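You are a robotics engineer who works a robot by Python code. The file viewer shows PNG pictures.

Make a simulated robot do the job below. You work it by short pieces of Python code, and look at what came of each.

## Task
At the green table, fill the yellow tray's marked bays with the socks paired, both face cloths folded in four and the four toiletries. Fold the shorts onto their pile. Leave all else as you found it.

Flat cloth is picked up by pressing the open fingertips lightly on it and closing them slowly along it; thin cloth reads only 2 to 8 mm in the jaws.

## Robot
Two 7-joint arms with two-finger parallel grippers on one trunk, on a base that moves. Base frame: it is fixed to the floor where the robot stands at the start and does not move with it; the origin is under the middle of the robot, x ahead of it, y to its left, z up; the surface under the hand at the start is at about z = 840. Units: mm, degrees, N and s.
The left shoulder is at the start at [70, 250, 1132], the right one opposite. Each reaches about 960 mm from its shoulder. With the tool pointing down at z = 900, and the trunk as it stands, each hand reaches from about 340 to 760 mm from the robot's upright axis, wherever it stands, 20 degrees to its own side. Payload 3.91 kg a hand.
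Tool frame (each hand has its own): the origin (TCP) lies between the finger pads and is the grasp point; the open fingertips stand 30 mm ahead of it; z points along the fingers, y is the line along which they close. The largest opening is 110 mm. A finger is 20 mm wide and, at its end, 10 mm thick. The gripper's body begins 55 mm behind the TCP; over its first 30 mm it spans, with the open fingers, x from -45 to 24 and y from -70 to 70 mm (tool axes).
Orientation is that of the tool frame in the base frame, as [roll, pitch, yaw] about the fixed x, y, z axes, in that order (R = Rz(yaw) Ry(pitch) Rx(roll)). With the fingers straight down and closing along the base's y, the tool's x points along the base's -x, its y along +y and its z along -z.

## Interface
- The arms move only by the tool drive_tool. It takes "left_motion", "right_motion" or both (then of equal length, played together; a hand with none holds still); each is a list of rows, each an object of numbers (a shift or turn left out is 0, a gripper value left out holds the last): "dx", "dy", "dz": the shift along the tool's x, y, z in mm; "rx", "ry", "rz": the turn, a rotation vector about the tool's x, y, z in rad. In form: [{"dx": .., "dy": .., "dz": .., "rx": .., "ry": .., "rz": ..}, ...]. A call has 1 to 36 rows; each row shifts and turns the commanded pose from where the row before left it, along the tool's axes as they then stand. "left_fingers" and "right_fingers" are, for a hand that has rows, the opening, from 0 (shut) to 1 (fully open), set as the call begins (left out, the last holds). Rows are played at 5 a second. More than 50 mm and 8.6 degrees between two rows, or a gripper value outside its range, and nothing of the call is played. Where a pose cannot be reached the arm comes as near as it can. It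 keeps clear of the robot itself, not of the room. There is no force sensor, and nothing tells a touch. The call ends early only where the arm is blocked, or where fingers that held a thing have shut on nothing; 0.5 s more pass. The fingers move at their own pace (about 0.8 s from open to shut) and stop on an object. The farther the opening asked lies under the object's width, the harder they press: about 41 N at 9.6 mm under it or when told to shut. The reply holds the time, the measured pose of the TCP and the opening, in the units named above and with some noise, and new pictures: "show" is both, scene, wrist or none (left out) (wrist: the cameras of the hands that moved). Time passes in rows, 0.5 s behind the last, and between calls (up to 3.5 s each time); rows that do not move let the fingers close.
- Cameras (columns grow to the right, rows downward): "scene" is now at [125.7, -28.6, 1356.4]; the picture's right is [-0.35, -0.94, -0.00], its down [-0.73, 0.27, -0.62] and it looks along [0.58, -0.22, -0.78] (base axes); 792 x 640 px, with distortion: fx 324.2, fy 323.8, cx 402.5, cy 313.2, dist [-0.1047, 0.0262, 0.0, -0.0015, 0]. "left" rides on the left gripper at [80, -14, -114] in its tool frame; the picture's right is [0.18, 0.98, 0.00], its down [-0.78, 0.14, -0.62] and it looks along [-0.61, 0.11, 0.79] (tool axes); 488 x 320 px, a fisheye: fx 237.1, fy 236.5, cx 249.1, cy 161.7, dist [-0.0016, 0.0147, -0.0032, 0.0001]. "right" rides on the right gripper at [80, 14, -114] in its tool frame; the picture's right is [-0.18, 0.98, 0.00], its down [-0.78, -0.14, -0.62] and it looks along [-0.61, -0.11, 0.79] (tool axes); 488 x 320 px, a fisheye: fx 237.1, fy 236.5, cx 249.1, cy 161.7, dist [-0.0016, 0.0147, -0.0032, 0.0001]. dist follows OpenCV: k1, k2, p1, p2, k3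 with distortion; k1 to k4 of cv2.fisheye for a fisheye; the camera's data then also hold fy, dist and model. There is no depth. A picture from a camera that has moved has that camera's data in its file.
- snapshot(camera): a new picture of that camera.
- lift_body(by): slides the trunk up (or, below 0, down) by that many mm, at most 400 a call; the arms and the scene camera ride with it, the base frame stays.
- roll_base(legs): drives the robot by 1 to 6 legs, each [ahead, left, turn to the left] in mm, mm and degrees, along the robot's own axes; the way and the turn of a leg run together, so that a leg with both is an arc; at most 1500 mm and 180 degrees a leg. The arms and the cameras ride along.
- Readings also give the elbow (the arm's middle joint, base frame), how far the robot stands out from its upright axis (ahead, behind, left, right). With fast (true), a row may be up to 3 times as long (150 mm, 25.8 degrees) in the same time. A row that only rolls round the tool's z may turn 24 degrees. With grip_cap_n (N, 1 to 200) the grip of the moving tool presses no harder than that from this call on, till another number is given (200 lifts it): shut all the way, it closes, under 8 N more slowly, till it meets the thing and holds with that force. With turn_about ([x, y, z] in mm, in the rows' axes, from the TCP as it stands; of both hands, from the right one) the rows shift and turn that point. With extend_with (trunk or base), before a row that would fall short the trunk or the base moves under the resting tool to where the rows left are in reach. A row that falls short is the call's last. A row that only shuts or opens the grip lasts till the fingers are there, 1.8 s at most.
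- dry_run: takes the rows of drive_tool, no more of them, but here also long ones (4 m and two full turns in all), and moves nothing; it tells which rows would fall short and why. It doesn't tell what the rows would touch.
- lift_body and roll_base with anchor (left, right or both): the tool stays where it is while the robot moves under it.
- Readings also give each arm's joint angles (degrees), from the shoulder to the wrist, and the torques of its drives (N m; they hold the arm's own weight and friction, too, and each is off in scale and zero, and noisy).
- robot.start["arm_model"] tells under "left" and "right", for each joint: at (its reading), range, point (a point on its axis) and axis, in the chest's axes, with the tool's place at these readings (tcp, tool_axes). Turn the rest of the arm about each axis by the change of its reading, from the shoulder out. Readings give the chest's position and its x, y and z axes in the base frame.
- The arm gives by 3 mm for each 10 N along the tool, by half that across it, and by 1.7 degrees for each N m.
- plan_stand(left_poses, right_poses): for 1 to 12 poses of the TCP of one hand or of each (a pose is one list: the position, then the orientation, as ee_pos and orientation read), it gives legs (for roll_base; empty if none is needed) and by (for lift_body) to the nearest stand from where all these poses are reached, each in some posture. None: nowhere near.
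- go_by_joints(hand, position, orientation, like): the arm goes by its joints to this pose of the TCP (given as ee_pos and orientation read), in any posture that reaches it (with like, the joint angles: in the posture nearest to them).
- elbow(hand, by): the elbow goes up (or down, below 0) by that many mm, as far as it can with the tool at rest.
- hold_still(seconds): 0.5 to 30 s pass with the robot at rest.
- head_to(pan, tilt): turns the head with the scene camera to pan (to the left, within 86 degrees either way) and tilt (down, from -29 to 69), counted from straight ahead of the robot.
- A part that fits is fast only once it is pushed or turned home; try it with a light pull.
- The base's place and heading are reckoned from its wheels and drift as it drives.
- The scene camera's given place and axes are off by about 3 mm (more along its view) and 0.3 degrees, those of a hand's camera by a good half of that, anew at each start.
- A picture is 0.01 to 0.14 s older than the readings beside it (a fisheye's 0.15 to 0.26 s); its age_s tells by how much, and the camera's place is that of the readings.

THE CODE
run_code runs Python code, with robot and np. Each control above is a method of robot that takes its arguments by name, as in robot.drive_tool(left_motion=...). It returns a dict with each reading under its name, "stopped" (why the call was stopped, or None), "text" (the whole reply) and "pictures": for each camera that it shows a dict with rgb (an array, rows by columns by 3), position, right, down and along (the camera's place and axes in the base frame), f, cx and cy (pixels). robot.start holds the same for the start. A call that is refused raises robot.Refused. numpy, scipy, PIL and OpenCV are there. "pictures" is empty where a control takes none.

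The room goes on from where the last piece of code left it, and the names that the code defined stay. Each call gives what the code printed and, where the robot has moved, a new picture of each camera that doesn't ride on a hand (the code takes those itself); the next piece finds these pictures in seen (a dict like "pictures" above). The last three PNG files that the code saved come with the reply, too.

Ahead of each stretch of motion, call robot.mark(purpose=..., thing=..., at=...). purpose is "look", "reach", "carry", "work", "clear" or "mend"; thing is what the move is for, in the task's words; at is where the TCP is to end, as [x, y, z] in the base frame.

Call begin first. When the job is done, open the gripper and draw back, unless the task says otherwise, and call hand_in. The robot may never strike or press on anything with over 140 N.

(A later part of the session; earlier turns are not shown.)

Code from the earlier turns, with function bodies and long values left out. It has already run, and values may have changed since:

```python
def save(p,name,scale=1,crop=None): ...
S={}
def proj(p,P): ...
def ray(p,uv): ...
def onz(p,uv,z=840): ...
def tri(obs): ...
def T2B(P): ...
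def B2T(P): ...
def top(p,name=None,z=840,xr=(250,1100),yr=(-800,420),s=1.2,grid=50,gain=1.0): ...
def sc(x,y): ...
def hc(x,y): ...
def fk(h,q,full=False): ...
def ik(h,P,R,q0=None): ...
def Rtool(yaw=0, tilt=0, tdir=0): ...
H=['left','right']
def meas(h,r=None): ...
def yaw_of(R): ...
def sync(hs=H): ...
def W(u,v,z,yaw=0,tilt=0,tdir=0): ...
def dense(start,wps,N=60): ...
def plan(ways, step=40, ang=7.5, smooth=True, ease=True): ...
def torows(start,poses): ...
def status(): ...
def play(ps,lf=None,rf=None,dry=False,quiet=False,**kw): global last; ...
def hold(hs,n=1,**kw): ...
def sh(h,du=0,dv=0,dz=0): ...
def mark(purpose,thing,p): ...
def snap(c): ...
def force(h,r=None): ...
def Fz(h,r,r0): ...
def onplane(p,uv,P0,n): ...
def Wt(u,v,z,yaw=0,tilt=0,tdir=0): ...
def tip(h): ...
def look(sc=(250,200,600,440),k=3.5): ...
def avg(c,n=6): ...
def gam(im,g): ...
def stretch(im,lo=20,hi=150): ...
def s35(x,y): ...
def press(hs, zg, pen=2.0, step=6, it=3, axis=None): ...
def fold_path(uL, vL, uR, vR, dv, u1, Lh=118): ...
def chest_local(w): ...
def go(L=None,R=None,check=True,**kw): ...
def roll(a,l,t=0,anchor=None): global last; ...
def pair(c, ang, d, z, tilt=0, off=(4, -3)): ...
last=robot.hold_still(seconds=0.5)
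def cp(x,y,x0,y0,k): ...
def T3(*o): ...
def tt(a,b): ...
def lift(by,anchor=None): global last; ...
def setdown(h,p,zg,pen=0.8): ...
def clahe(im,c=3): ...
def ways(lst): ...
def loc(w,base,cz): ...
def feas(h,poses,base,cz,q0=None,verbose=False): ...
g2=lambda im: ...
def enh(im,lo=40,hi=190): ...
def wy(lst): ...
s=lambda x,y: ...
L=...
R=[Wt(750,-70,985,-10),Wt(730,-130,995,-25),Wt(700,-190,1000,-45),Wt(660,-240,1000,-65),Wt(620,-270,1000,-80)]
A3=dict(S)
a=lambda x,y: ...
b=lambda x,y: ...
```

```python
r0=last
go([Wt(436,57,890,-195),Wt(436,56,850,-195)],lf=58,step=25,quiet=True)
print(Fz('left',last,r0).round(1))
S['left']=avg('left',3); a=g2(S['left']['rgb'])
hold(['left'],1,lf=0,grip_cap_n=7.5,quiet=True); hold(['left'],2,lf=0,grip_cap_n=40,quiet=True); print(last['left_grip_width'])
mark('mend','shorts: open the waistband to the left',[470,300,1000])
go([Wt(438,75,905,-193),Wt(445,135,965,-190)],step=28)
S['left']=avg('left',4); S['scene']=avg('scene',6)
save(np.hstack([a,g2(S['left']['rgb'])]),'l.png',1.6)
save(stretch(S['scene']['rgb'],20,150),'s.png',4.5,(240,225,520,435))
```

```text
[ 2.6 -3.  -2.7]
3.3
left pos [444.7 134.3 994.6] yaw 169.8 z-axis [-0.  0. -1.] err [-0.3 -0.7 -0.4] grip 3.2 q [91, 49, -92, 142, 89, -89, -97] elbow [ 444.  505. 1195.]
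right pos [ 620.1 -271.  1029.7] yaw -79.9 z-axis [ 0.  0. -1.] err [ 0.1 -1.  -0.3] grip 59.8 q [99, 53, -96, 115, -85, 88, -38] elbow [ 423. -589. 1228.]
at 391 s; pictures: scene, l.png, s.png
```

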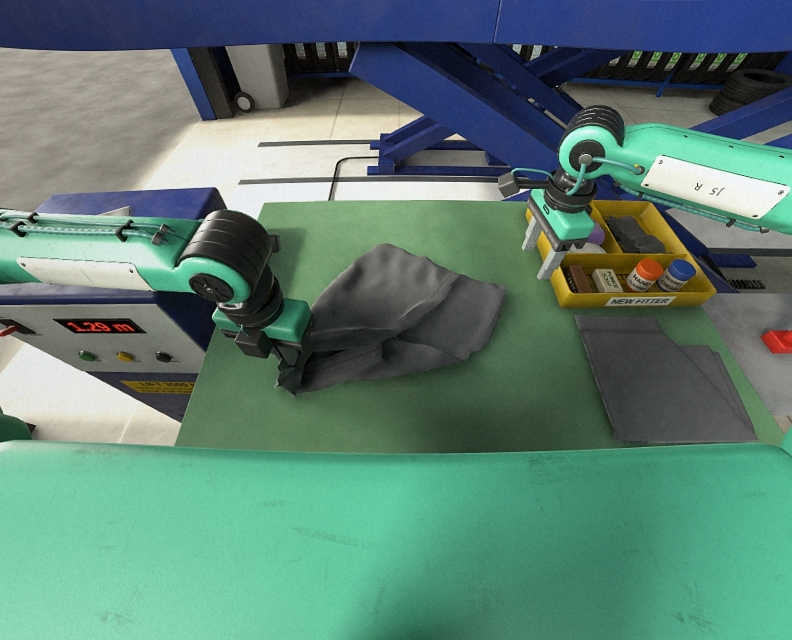

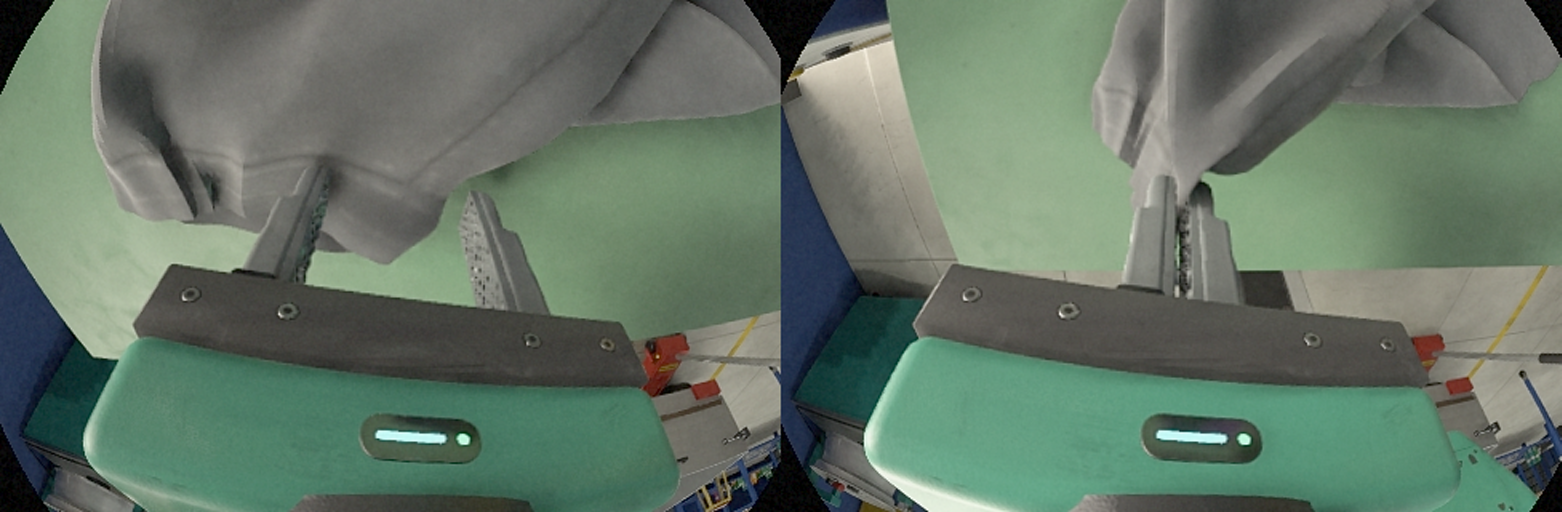

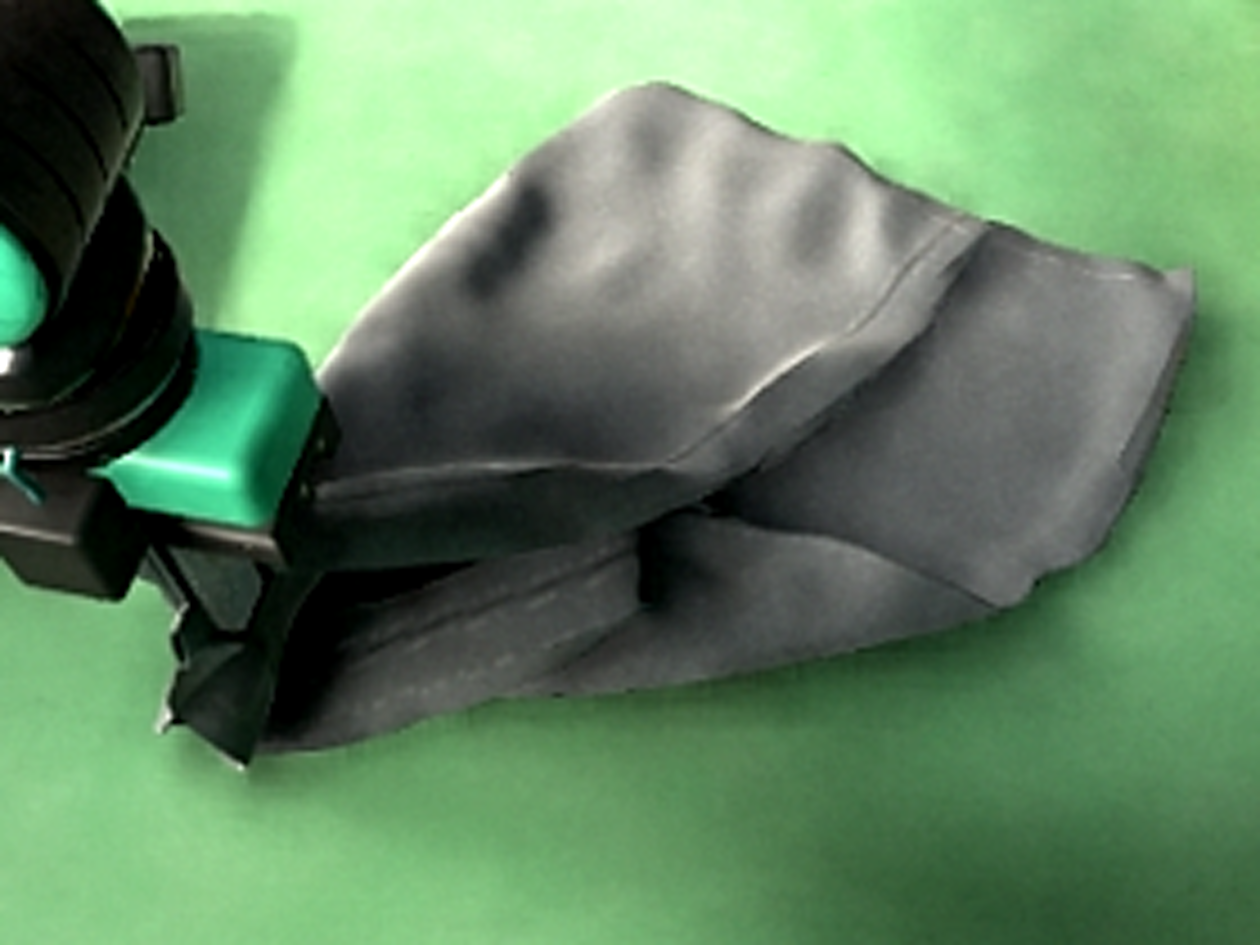

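```python
print(B2T(onz(S['scene'],np.array([[382,351.7],[382,343],[382,360]]),860)).round())
A4=dict(S)
L=[Wt(475,215,985,-186),Wt(505,275,985,-180)]
R=[Wt(560,-130,975,-30),Wt(505,-5,930,25)]
mark('mend','shorts: second waist corner',[505,10,882])
go(L,R,rf=60,step=36,ang=8.4)
S['right']=avg('right',8); S['scene']=avg('scene',8); S['left']=avg('left',8)
save(np.hstack([stretch(S['left']['rgb'][40:200,260:440],30,170),stretch(S['right']['rgb'][30:190,160:340],30,170)]),'l.png',4.3)
top(S['right'],'t.png',z=858,xr=(420,600),yr=(-110,130),s=4,grid=20,gain=1.6)
```

```text
[[516.   7. 860.]
 [536.   8. 860.]
 [499.   6. 860.]]
left pos [ 504.6  274.7 1014.6] yaw 179.7 z-axis [ 0.  0. -1.] err [-0.4 -0.3 -0.4] grip 3.2 q [93, 72, -90, 134, 92, -91, -118] elbow [ 309.  591. 1198.]
right pos [504.8  -4.8 960. ] yaw 25.2 z-axis [-0.  0. -1.] err [-0.2  0.2 -0. ] grip 59.8 q [91, 16, -97, 117, -92, 83, -103] elbow [ 558. -370. 1196.]
at 394 s; pictures: scene, l.png, t.png
```

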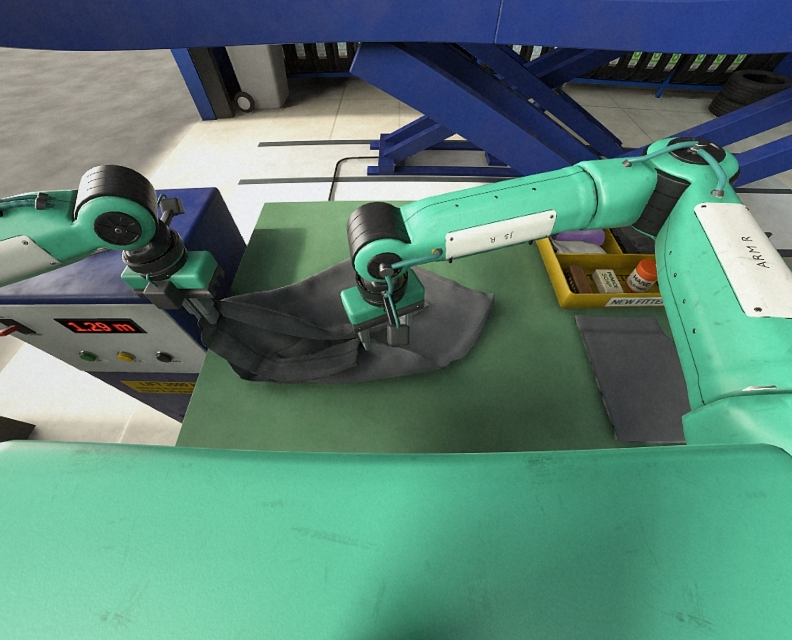

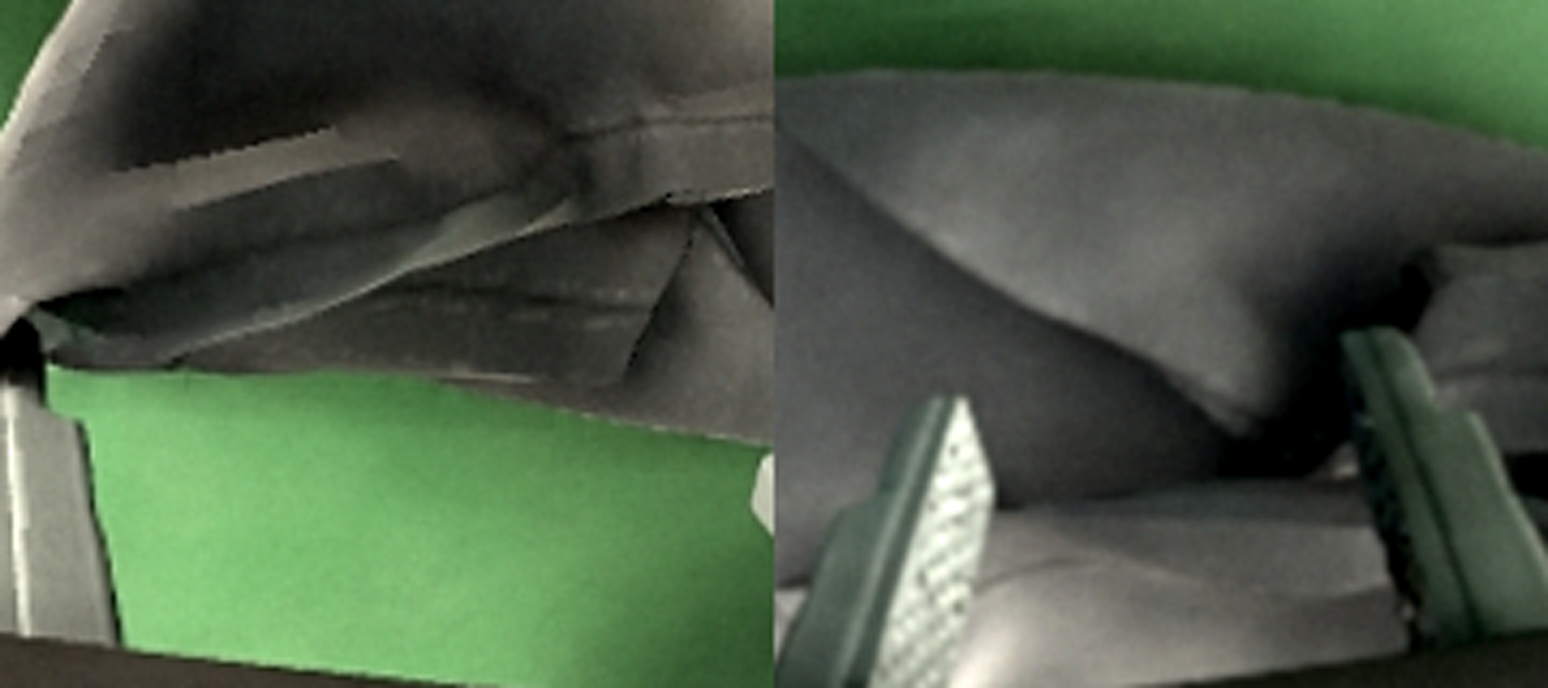

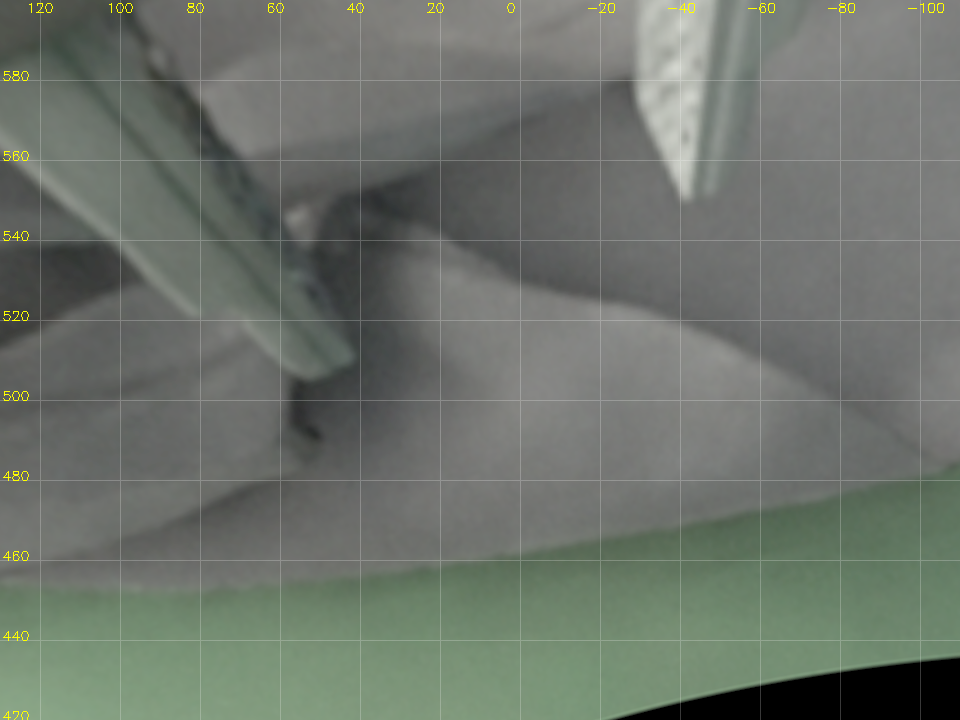

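```python
a=lambda x,y:np.array([260+(x+.5)/4.3-.5,40+(y+.5)/4.3-.5]); b=lambda x,y:np.array([160+(x-774+.5)/4.3-.5,30+(y+.5)/4.3-.5])
for nm,o in [('corner',[(S['left'],a(625,385)),(S['right'],b(1425,253))])]:
    X,e=tri(o); print(nm,B2T(X).round(),e)
A5=dict(S)
go(R=[Wt(495,45,905,22)],step=30,quiet=True)
S['right']=avg('right',10); S['left']=avg('left',10); S['scene']=avg('scene',8)
save(np.hstack([stretch(A5['right']['rgb'][30:190,220:400],30,150),stretch(S['right']['rgb'][30:190,160:340],30,150)]),'l.png',4.3)
save(stretch(S['scene']['rgb'],15,120),'s.png',7,(260,300,440,400))
top(S['right'],'t.png',z=858,xr=(420,600),yr=(-60,180),s=4,grid=20,gain=1.6)
```

```text
corner [484.  46. 873.] [array([-1.5,  1.3]), array([-2.2,  2.2])]
at 395 s; pictures: scene, l.png, s.png, t.png
```

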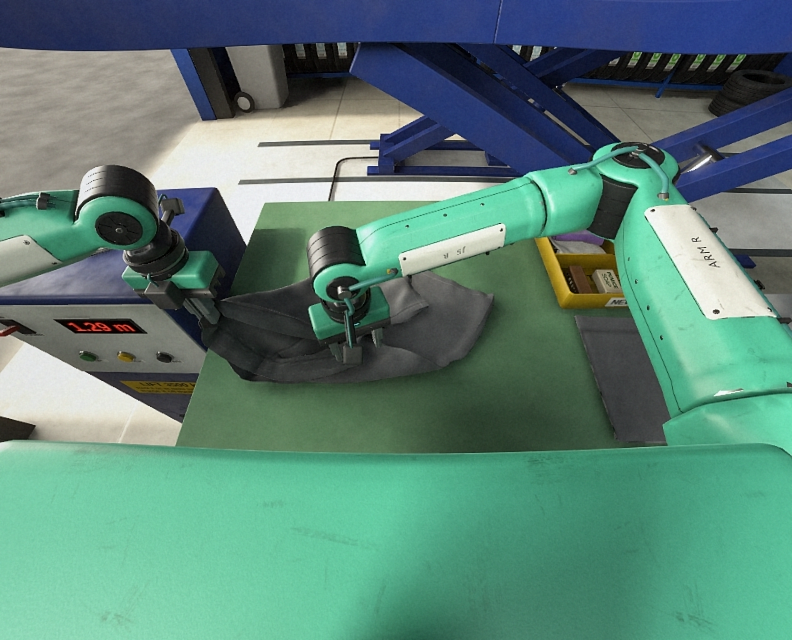

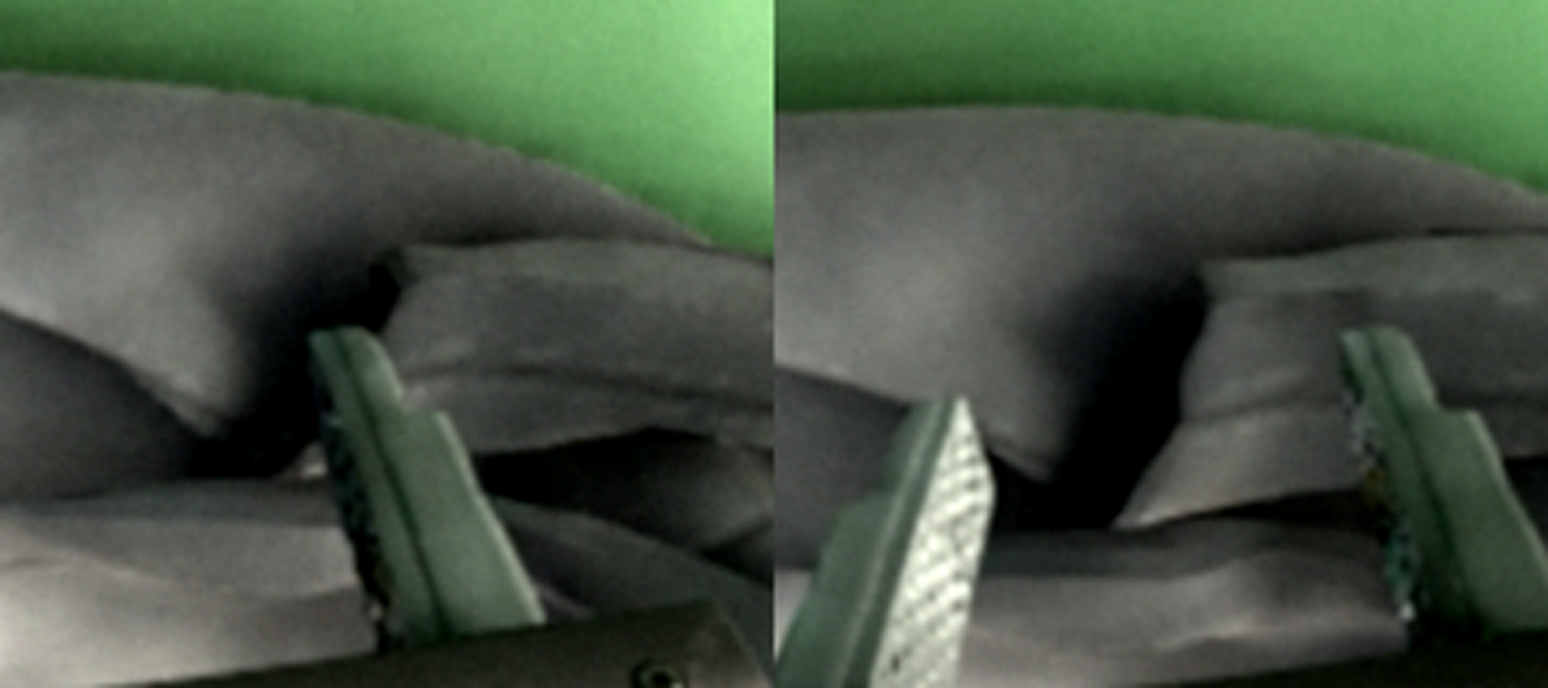

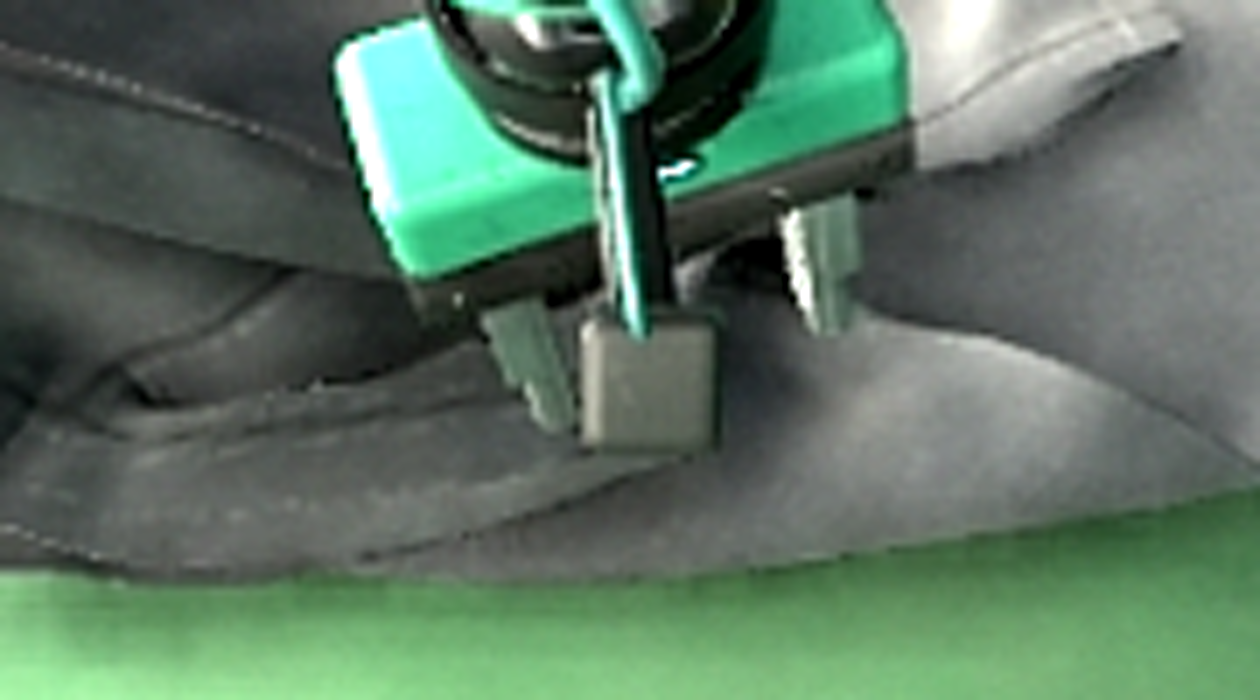

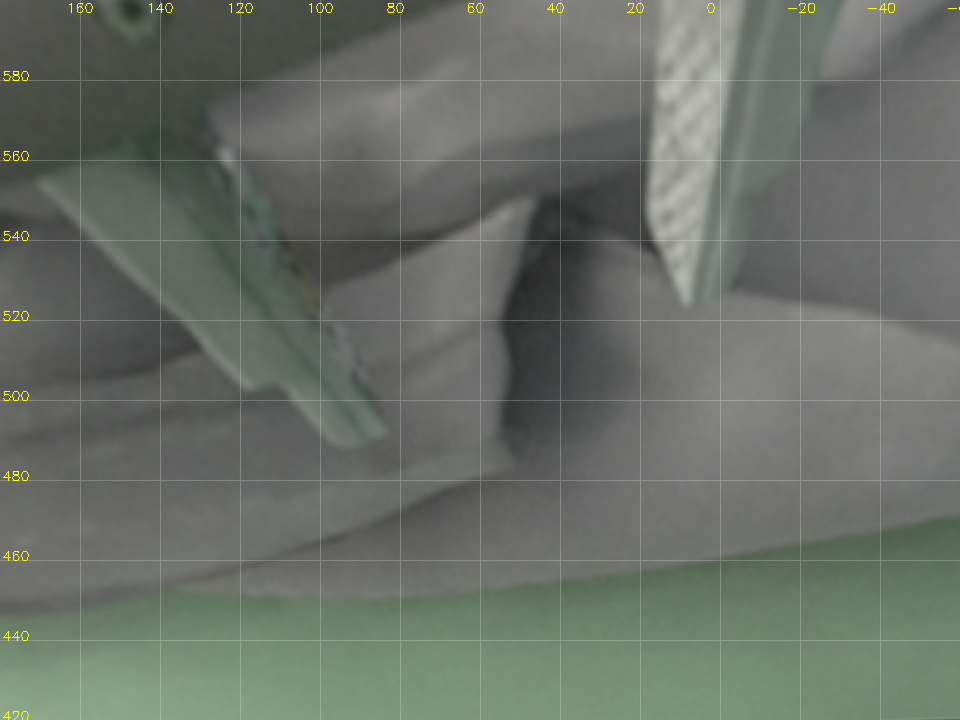

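```python
a=lambda x,y:np.array([220+(x+.5)/4.3-.5,30+(y+.5)/4.3-.5]); b=lambda x,y:np.array([160+(x-774+.5)/4.3-.5,30+(y+.5)/4.3-.5])
for nm,o in [('corner',[(A5['right'],a(395,250)),(S['right'],b(1200,265))]),
             ('far tip',[(A5['right'],a(283,475)),(S['right'],b(1115,525))]),
             ('dogear tip',[(A5['right'],a(215,437)),(S['right'],b(1040,480))])]:
    X,e=tri(o); print(nm,B2T(X).round(),e)
save(np.hstack([stretch(S['left']['rgb'][40:200,330:488],30,150)]),'l.png',6)
```

```text
corner [483.  51. 864.] [array([-0. , -0.6]), array([0.1, 0.7])]
far tip [546.  46. 864.] [array([-0. , -0.1]), array([0. , 0.2])]
dogear tip [543.  29. 857.] [array([-0.1, -0.8]), array([0.2, 0.9])]
at 395 s; pictures: l.png
```

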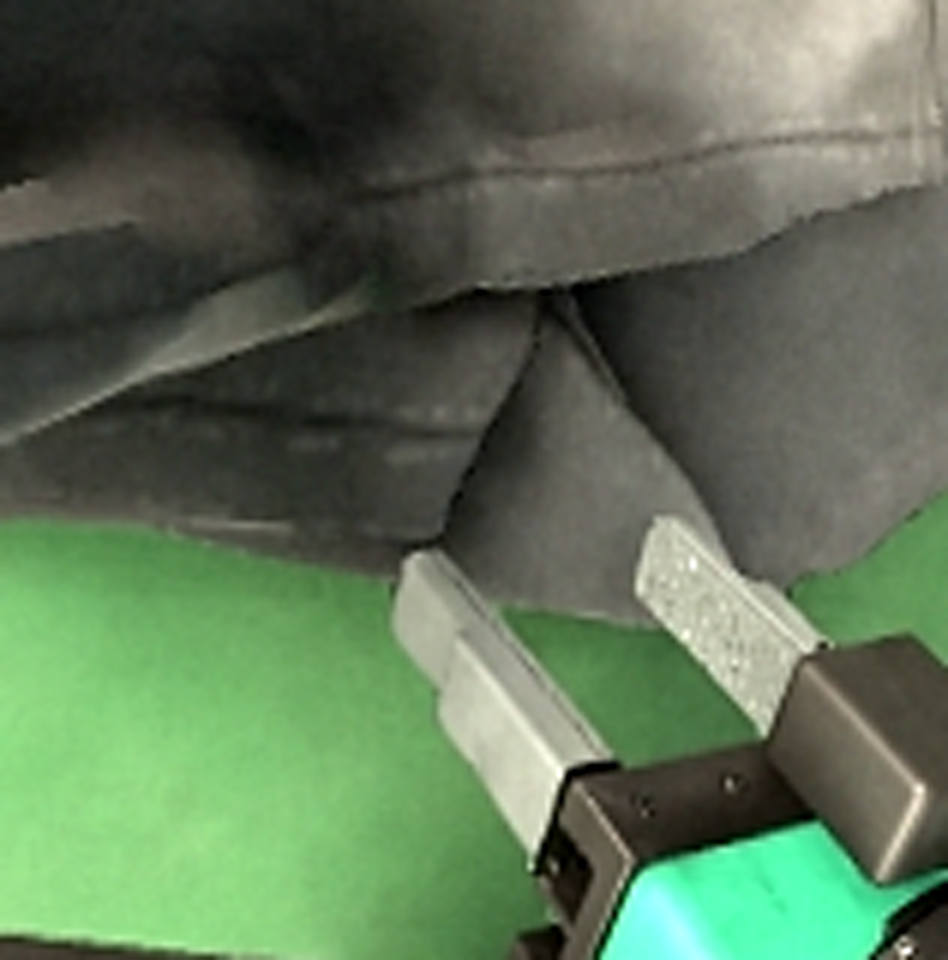

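```python
r0=last
go(R=[Wt(497,66,880,17),Wt(497,67,853,16)],rf=54,step=22,quiet=True)
print(Fz('right',last,r0).round(1))
S['right']=avg('right',3); a=g2(S['right']['rgb'])
hold(['right'],1,rf=0,grip_cap_n=7.5,quiet=True); hold(['right'],2,rf=0,grip_cap_n=40,quiet=True); print(last['right_grip_width'])
mark('mend','shorts: hang by the waist corners',[500,-190,1370])
go(R=[Wt(497,60,890,14),Wt(495,35,935,8)],step=25)
S['right']=avg('right',4); S['scene']=avg('scene',6); S['left']=avg('left',4)
save(np.hstack([a,g2(S['right']['rgb'])]),'l.png',1.6)
save(stretch(S['scene']['rgb'],15,140),'s.png',4.2,(190,235,510,415))
save(stretch(S['left']['rgb'][20:220,230:488],30,150),'t.png',4)
```

```text
[ 1.6  1.3 -0.4]
8.6
left pos [ 505.1  274.2 1014.8] yaw -179.9 z-axis [ 0. -0. -1.] err [ 0.1 -0.8 -0.2] grip 3.2 q [93, 72, -90, 134, 92, -91, -118] elbow [ 310.  590. 1198.]
right pos [493.6  34.1 964.2] yaw 8.1 z-axis [ 0.  0. -1.] err [-1.4 -0.9 -0.8] grip 8.7 q [91, 10, -96, 114, -92, 84, -83] elbow [ 565. -329. 1195.]
at 403 s; pictures: scene, l.png, s.png, t.png
```

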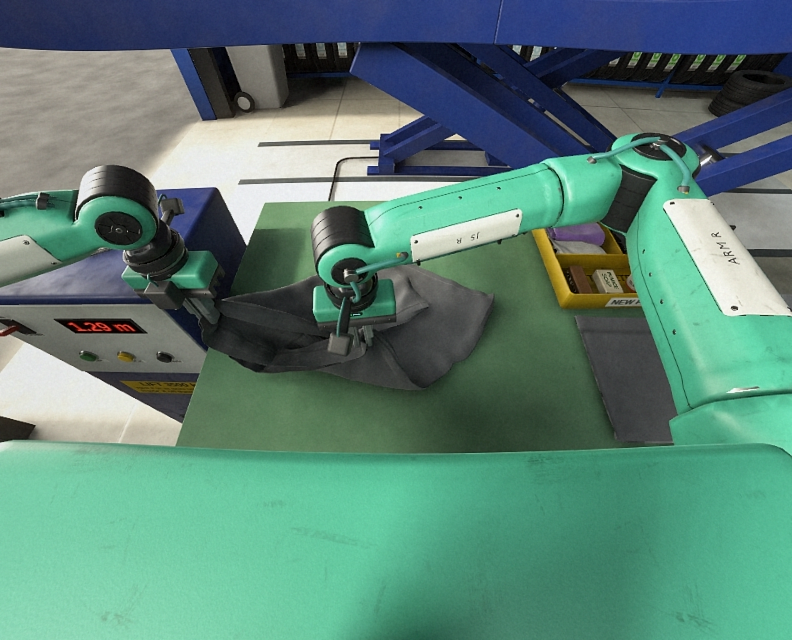

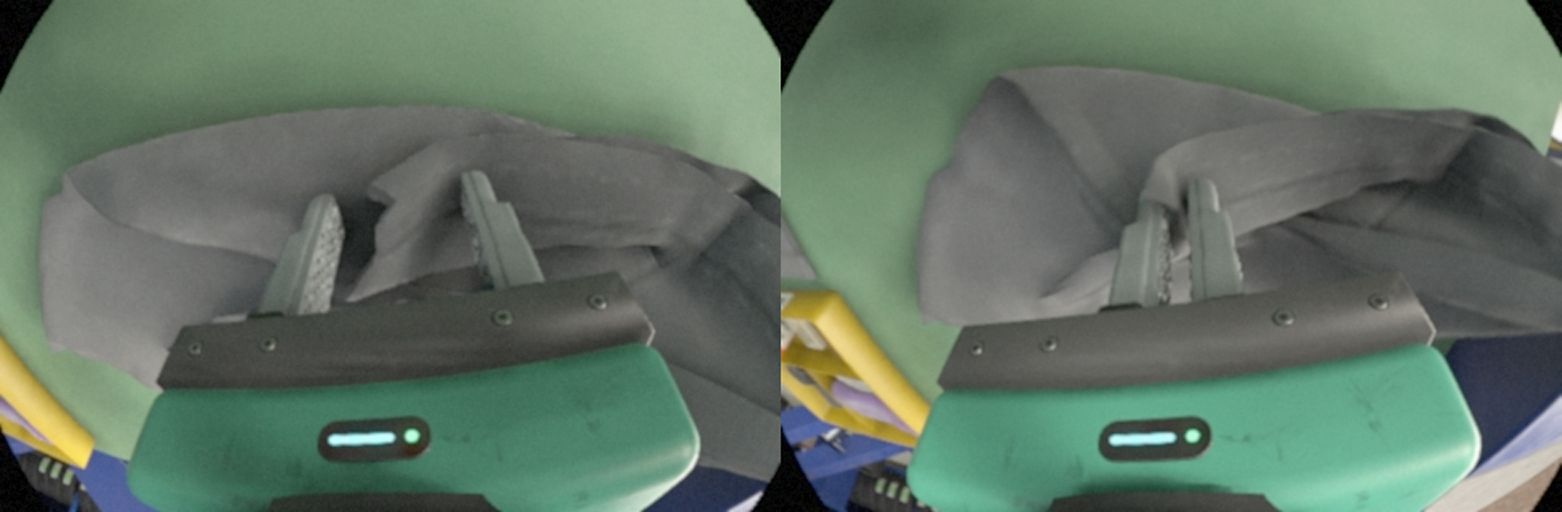

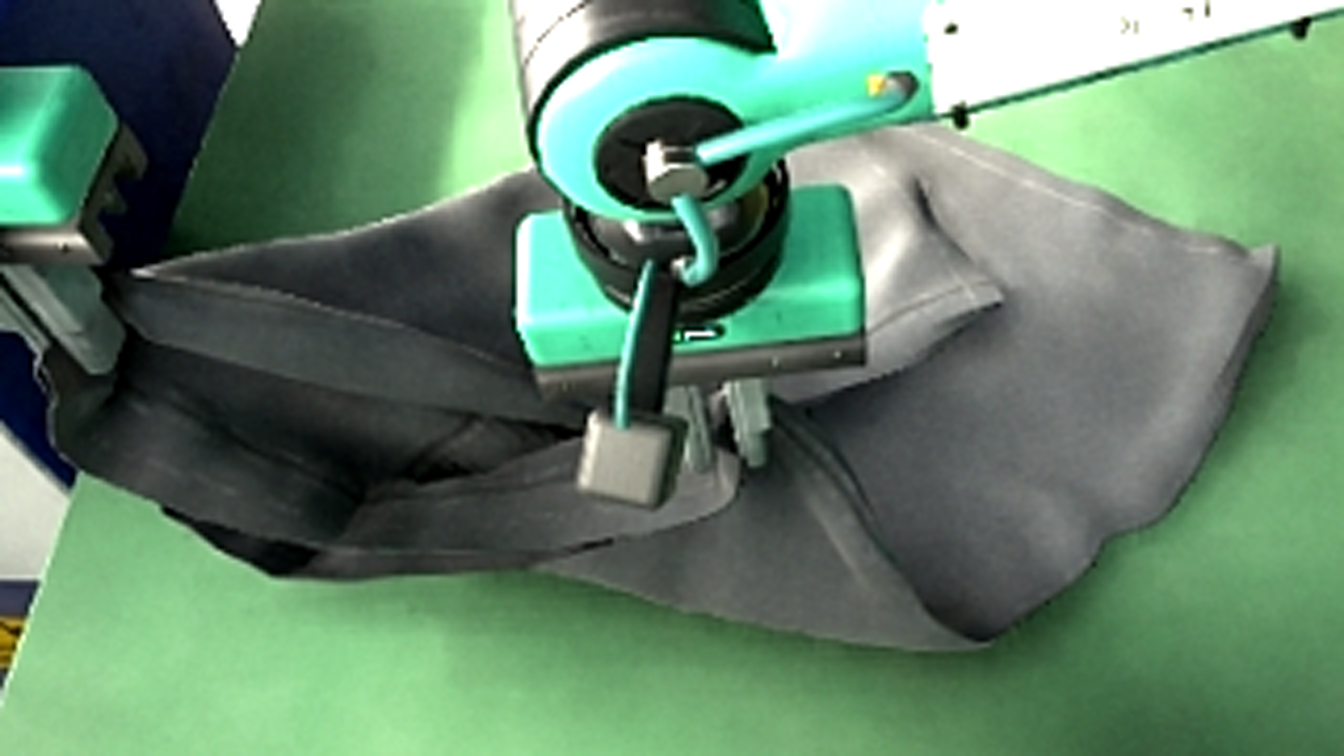

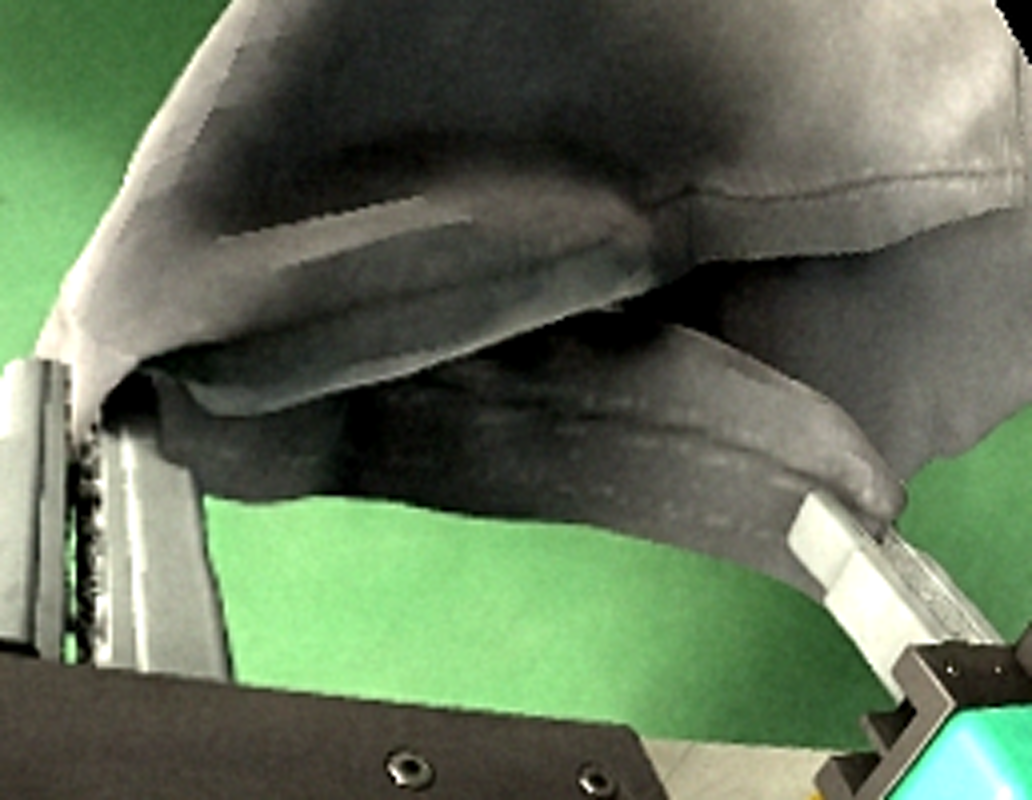

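```python
L=[Wt(505,215,1060,-155),Wt(500,150,1130,-125),Wt(490,122,1180,-100)]
R=[Wt(498,-50,1030,-20),Wt(498,-140,1120,-52),Wt(486,-182,1180,-80)]
go(L,R,step=32,ang=8,quiet=True)
lift(175); status()
for c in ['left','right','scene']: S[c]=avg(c,4)
save(g2(np.hstack([S['left']['rgb'],S['right']['rgb']])),'l.png',1.6)
save(g2(S['scene']['rgb']),'s.png',3,(190,190,610,460))
```

```text
chest z 1364.9 None
left pos [ 490.2  119.6 1384.2] yaw -100.2 z-axis [ 0. -0. -1.] err [0. 0. 0.] grip 3.1 q [119, 44, -85, 125, 122, -98, -16] elbow [ 428.  481. 1513.]
right pos [ 486.3 -184.2 1383.1] yaw -79.7 z-axis [-0.  0. -1.] err [0. 0. 0.] grip 3.1 q [118, 44, -84, 125, -58, 98, -15] elbow [ 433. -545. 1509.]
at 409 s; pictures: scene, l.png, s.png
```

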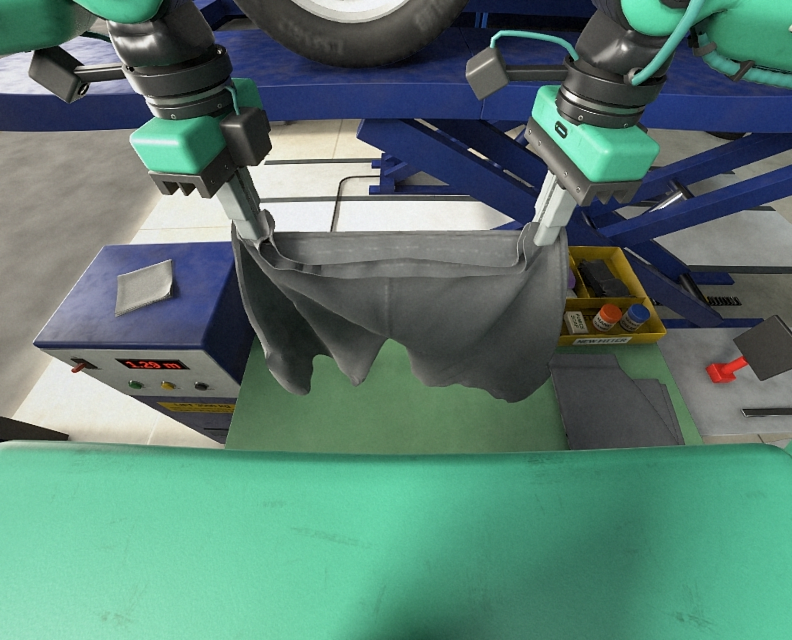

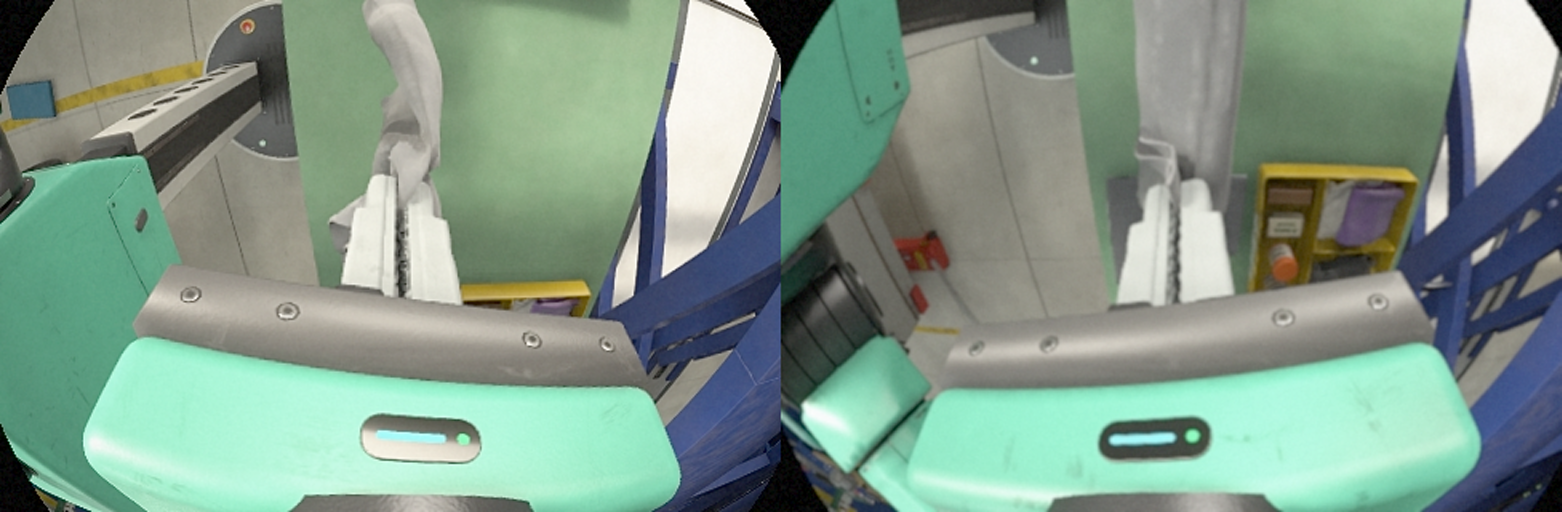

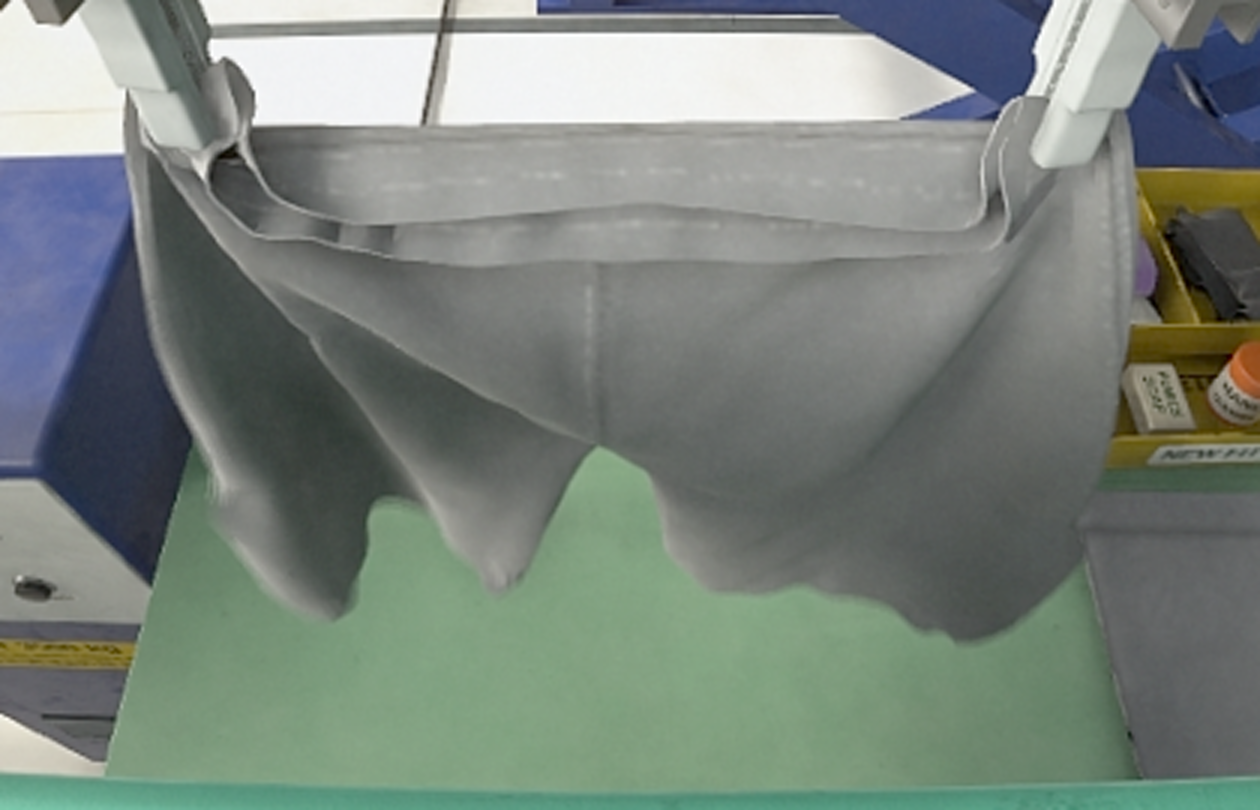

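```python
def wy(lst):
    L=[];R=[]
    for u,z,d,y,t in lst:
        L.append(Wt(u+2,-32+d/2,z,-90+y,t,180)); R.append(Wt(u-2,-32-d/2,z,-90-y,t,180))
    return L,R
L1,R1=wy([(425,1345,304,5,8),(358,1325,304,20,14)])
L2,R2=wy([(385,1285,306,32,14),(440,1235,308,45,14),(530,1155,310,62,12),(620,1070,312,76,10)])
if go(L1+L2,R1+R2,dry=True):
    mark('mend','shorts: lay them flat again',[620,-32,1100])
    go(L1,R1,step=32,quiet=True); hold(H,2,quiet=True)
    go(L2,R2,step=30)
    for c in ['left','right','scene']: S[c]=avg(c,4)
    save(g2(np.hstack([S['left']['rgb'],S['right']['rgb']])),'l.png',1.6)
    save(g2(S['scene']['rgb']),'s.png',4,(250,240,560,460))
```

```text
15 rows: every row is in reach
left pos [ 625.8  123.4 1099.7] yaw -13.6 z-axis [-0.18 -0.01 -0.98] err [-1.4 -0.6  0.2] grip 3.2 q [102, 35, -117, 105, 104, -72, 49] elbow [ 497.  433. 1425.]
right pos [ 622.2 -185.9 1100.8] yaw -166.1 z-axis [-0.17  0.01 -0.98] err [-1.   2.1  1.3] grip 3.2 q [100, 36, -115, 106, -77, 73, 50] elbow [ 499. -502. 1417.]
at 418 s; pictures: scene, l.png, s.png
```

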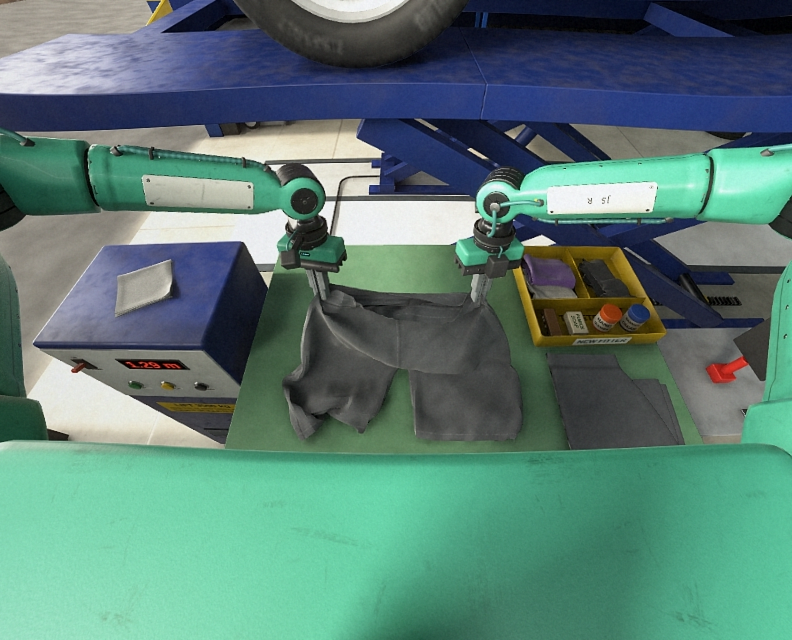

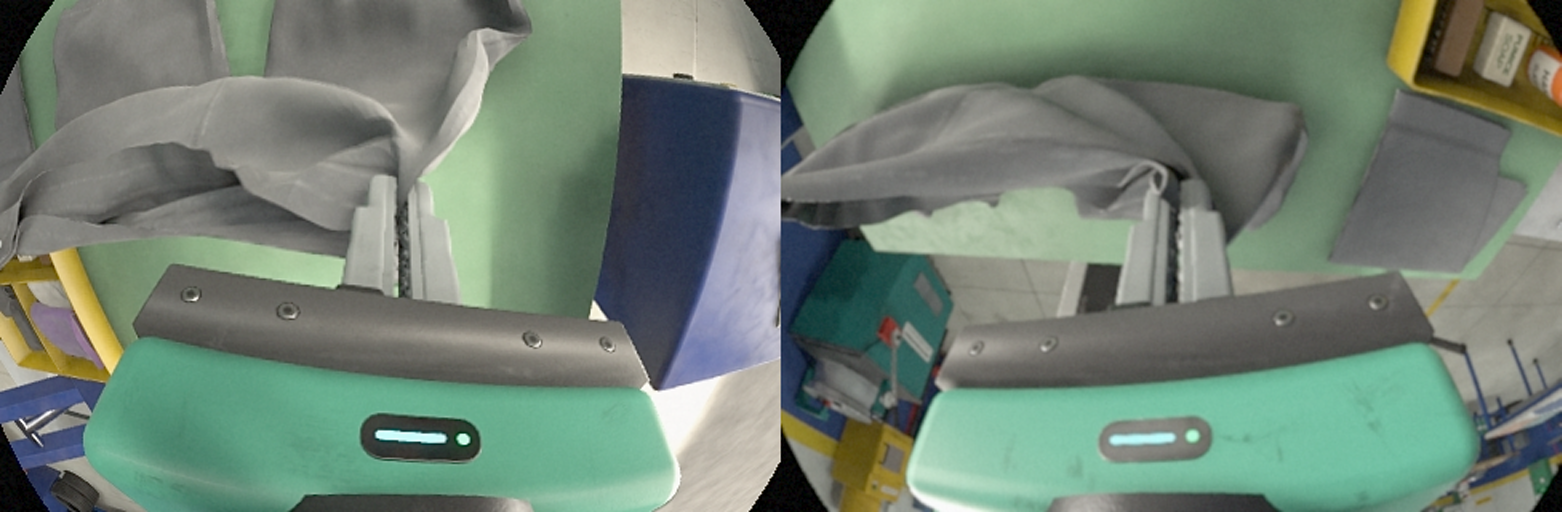

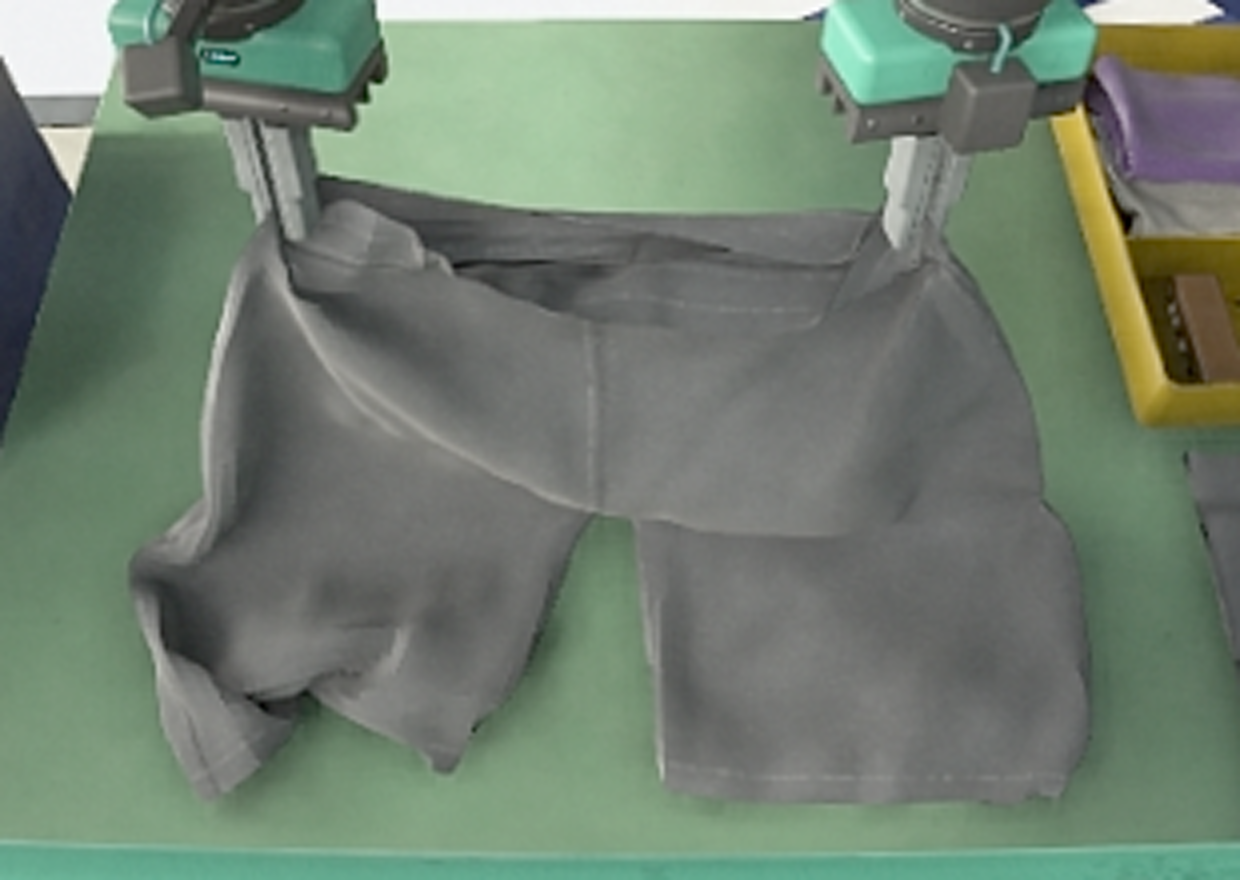

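```python
lift(-180,anchor='both')
L,R=wy([(735,1000,318,82,5),(815,925,324,86,0)])
r0=last
go(L,R,step=28)
print([Fz(h,last,r0).round(1) for h in H])
for c in ['left','right','scene']: S[c]=avg(c,5)
save(g2(np.hstack([S['left']['rgb'],S['right']['rgb']])),'l.png',1.6)
top(S['scene'],'t.png',z=848,xr=(350,950),yr=(-380,340),s=1.8,gain=1.5)
```

```text
chest z 1187.4 None
left pos [816.  128.7 954.5] yaw -4.5 z-axis [-0. -0. -1.] err [-1.  -1.3 -0.5] grip 3.2 q [100, 23, -114, 71, 105, -74, 39] elbow [ 535.  360. 1242.]
right pos [ 812.9 -195.3  955.4] yaw -175.8 z-axis [-0. -0. -1.] err [-0.1 -1.3  0.4] grip 3.3 q [99, 25, -112, 72, -76, 75, 40] elbow [ 536. -431. 1237.]
[array([  2.4,  -9.6, -10.6]), array([ 1.8,  6.8, -8.8])]
at 425 s; pictures: scene, l.png, t.png
```

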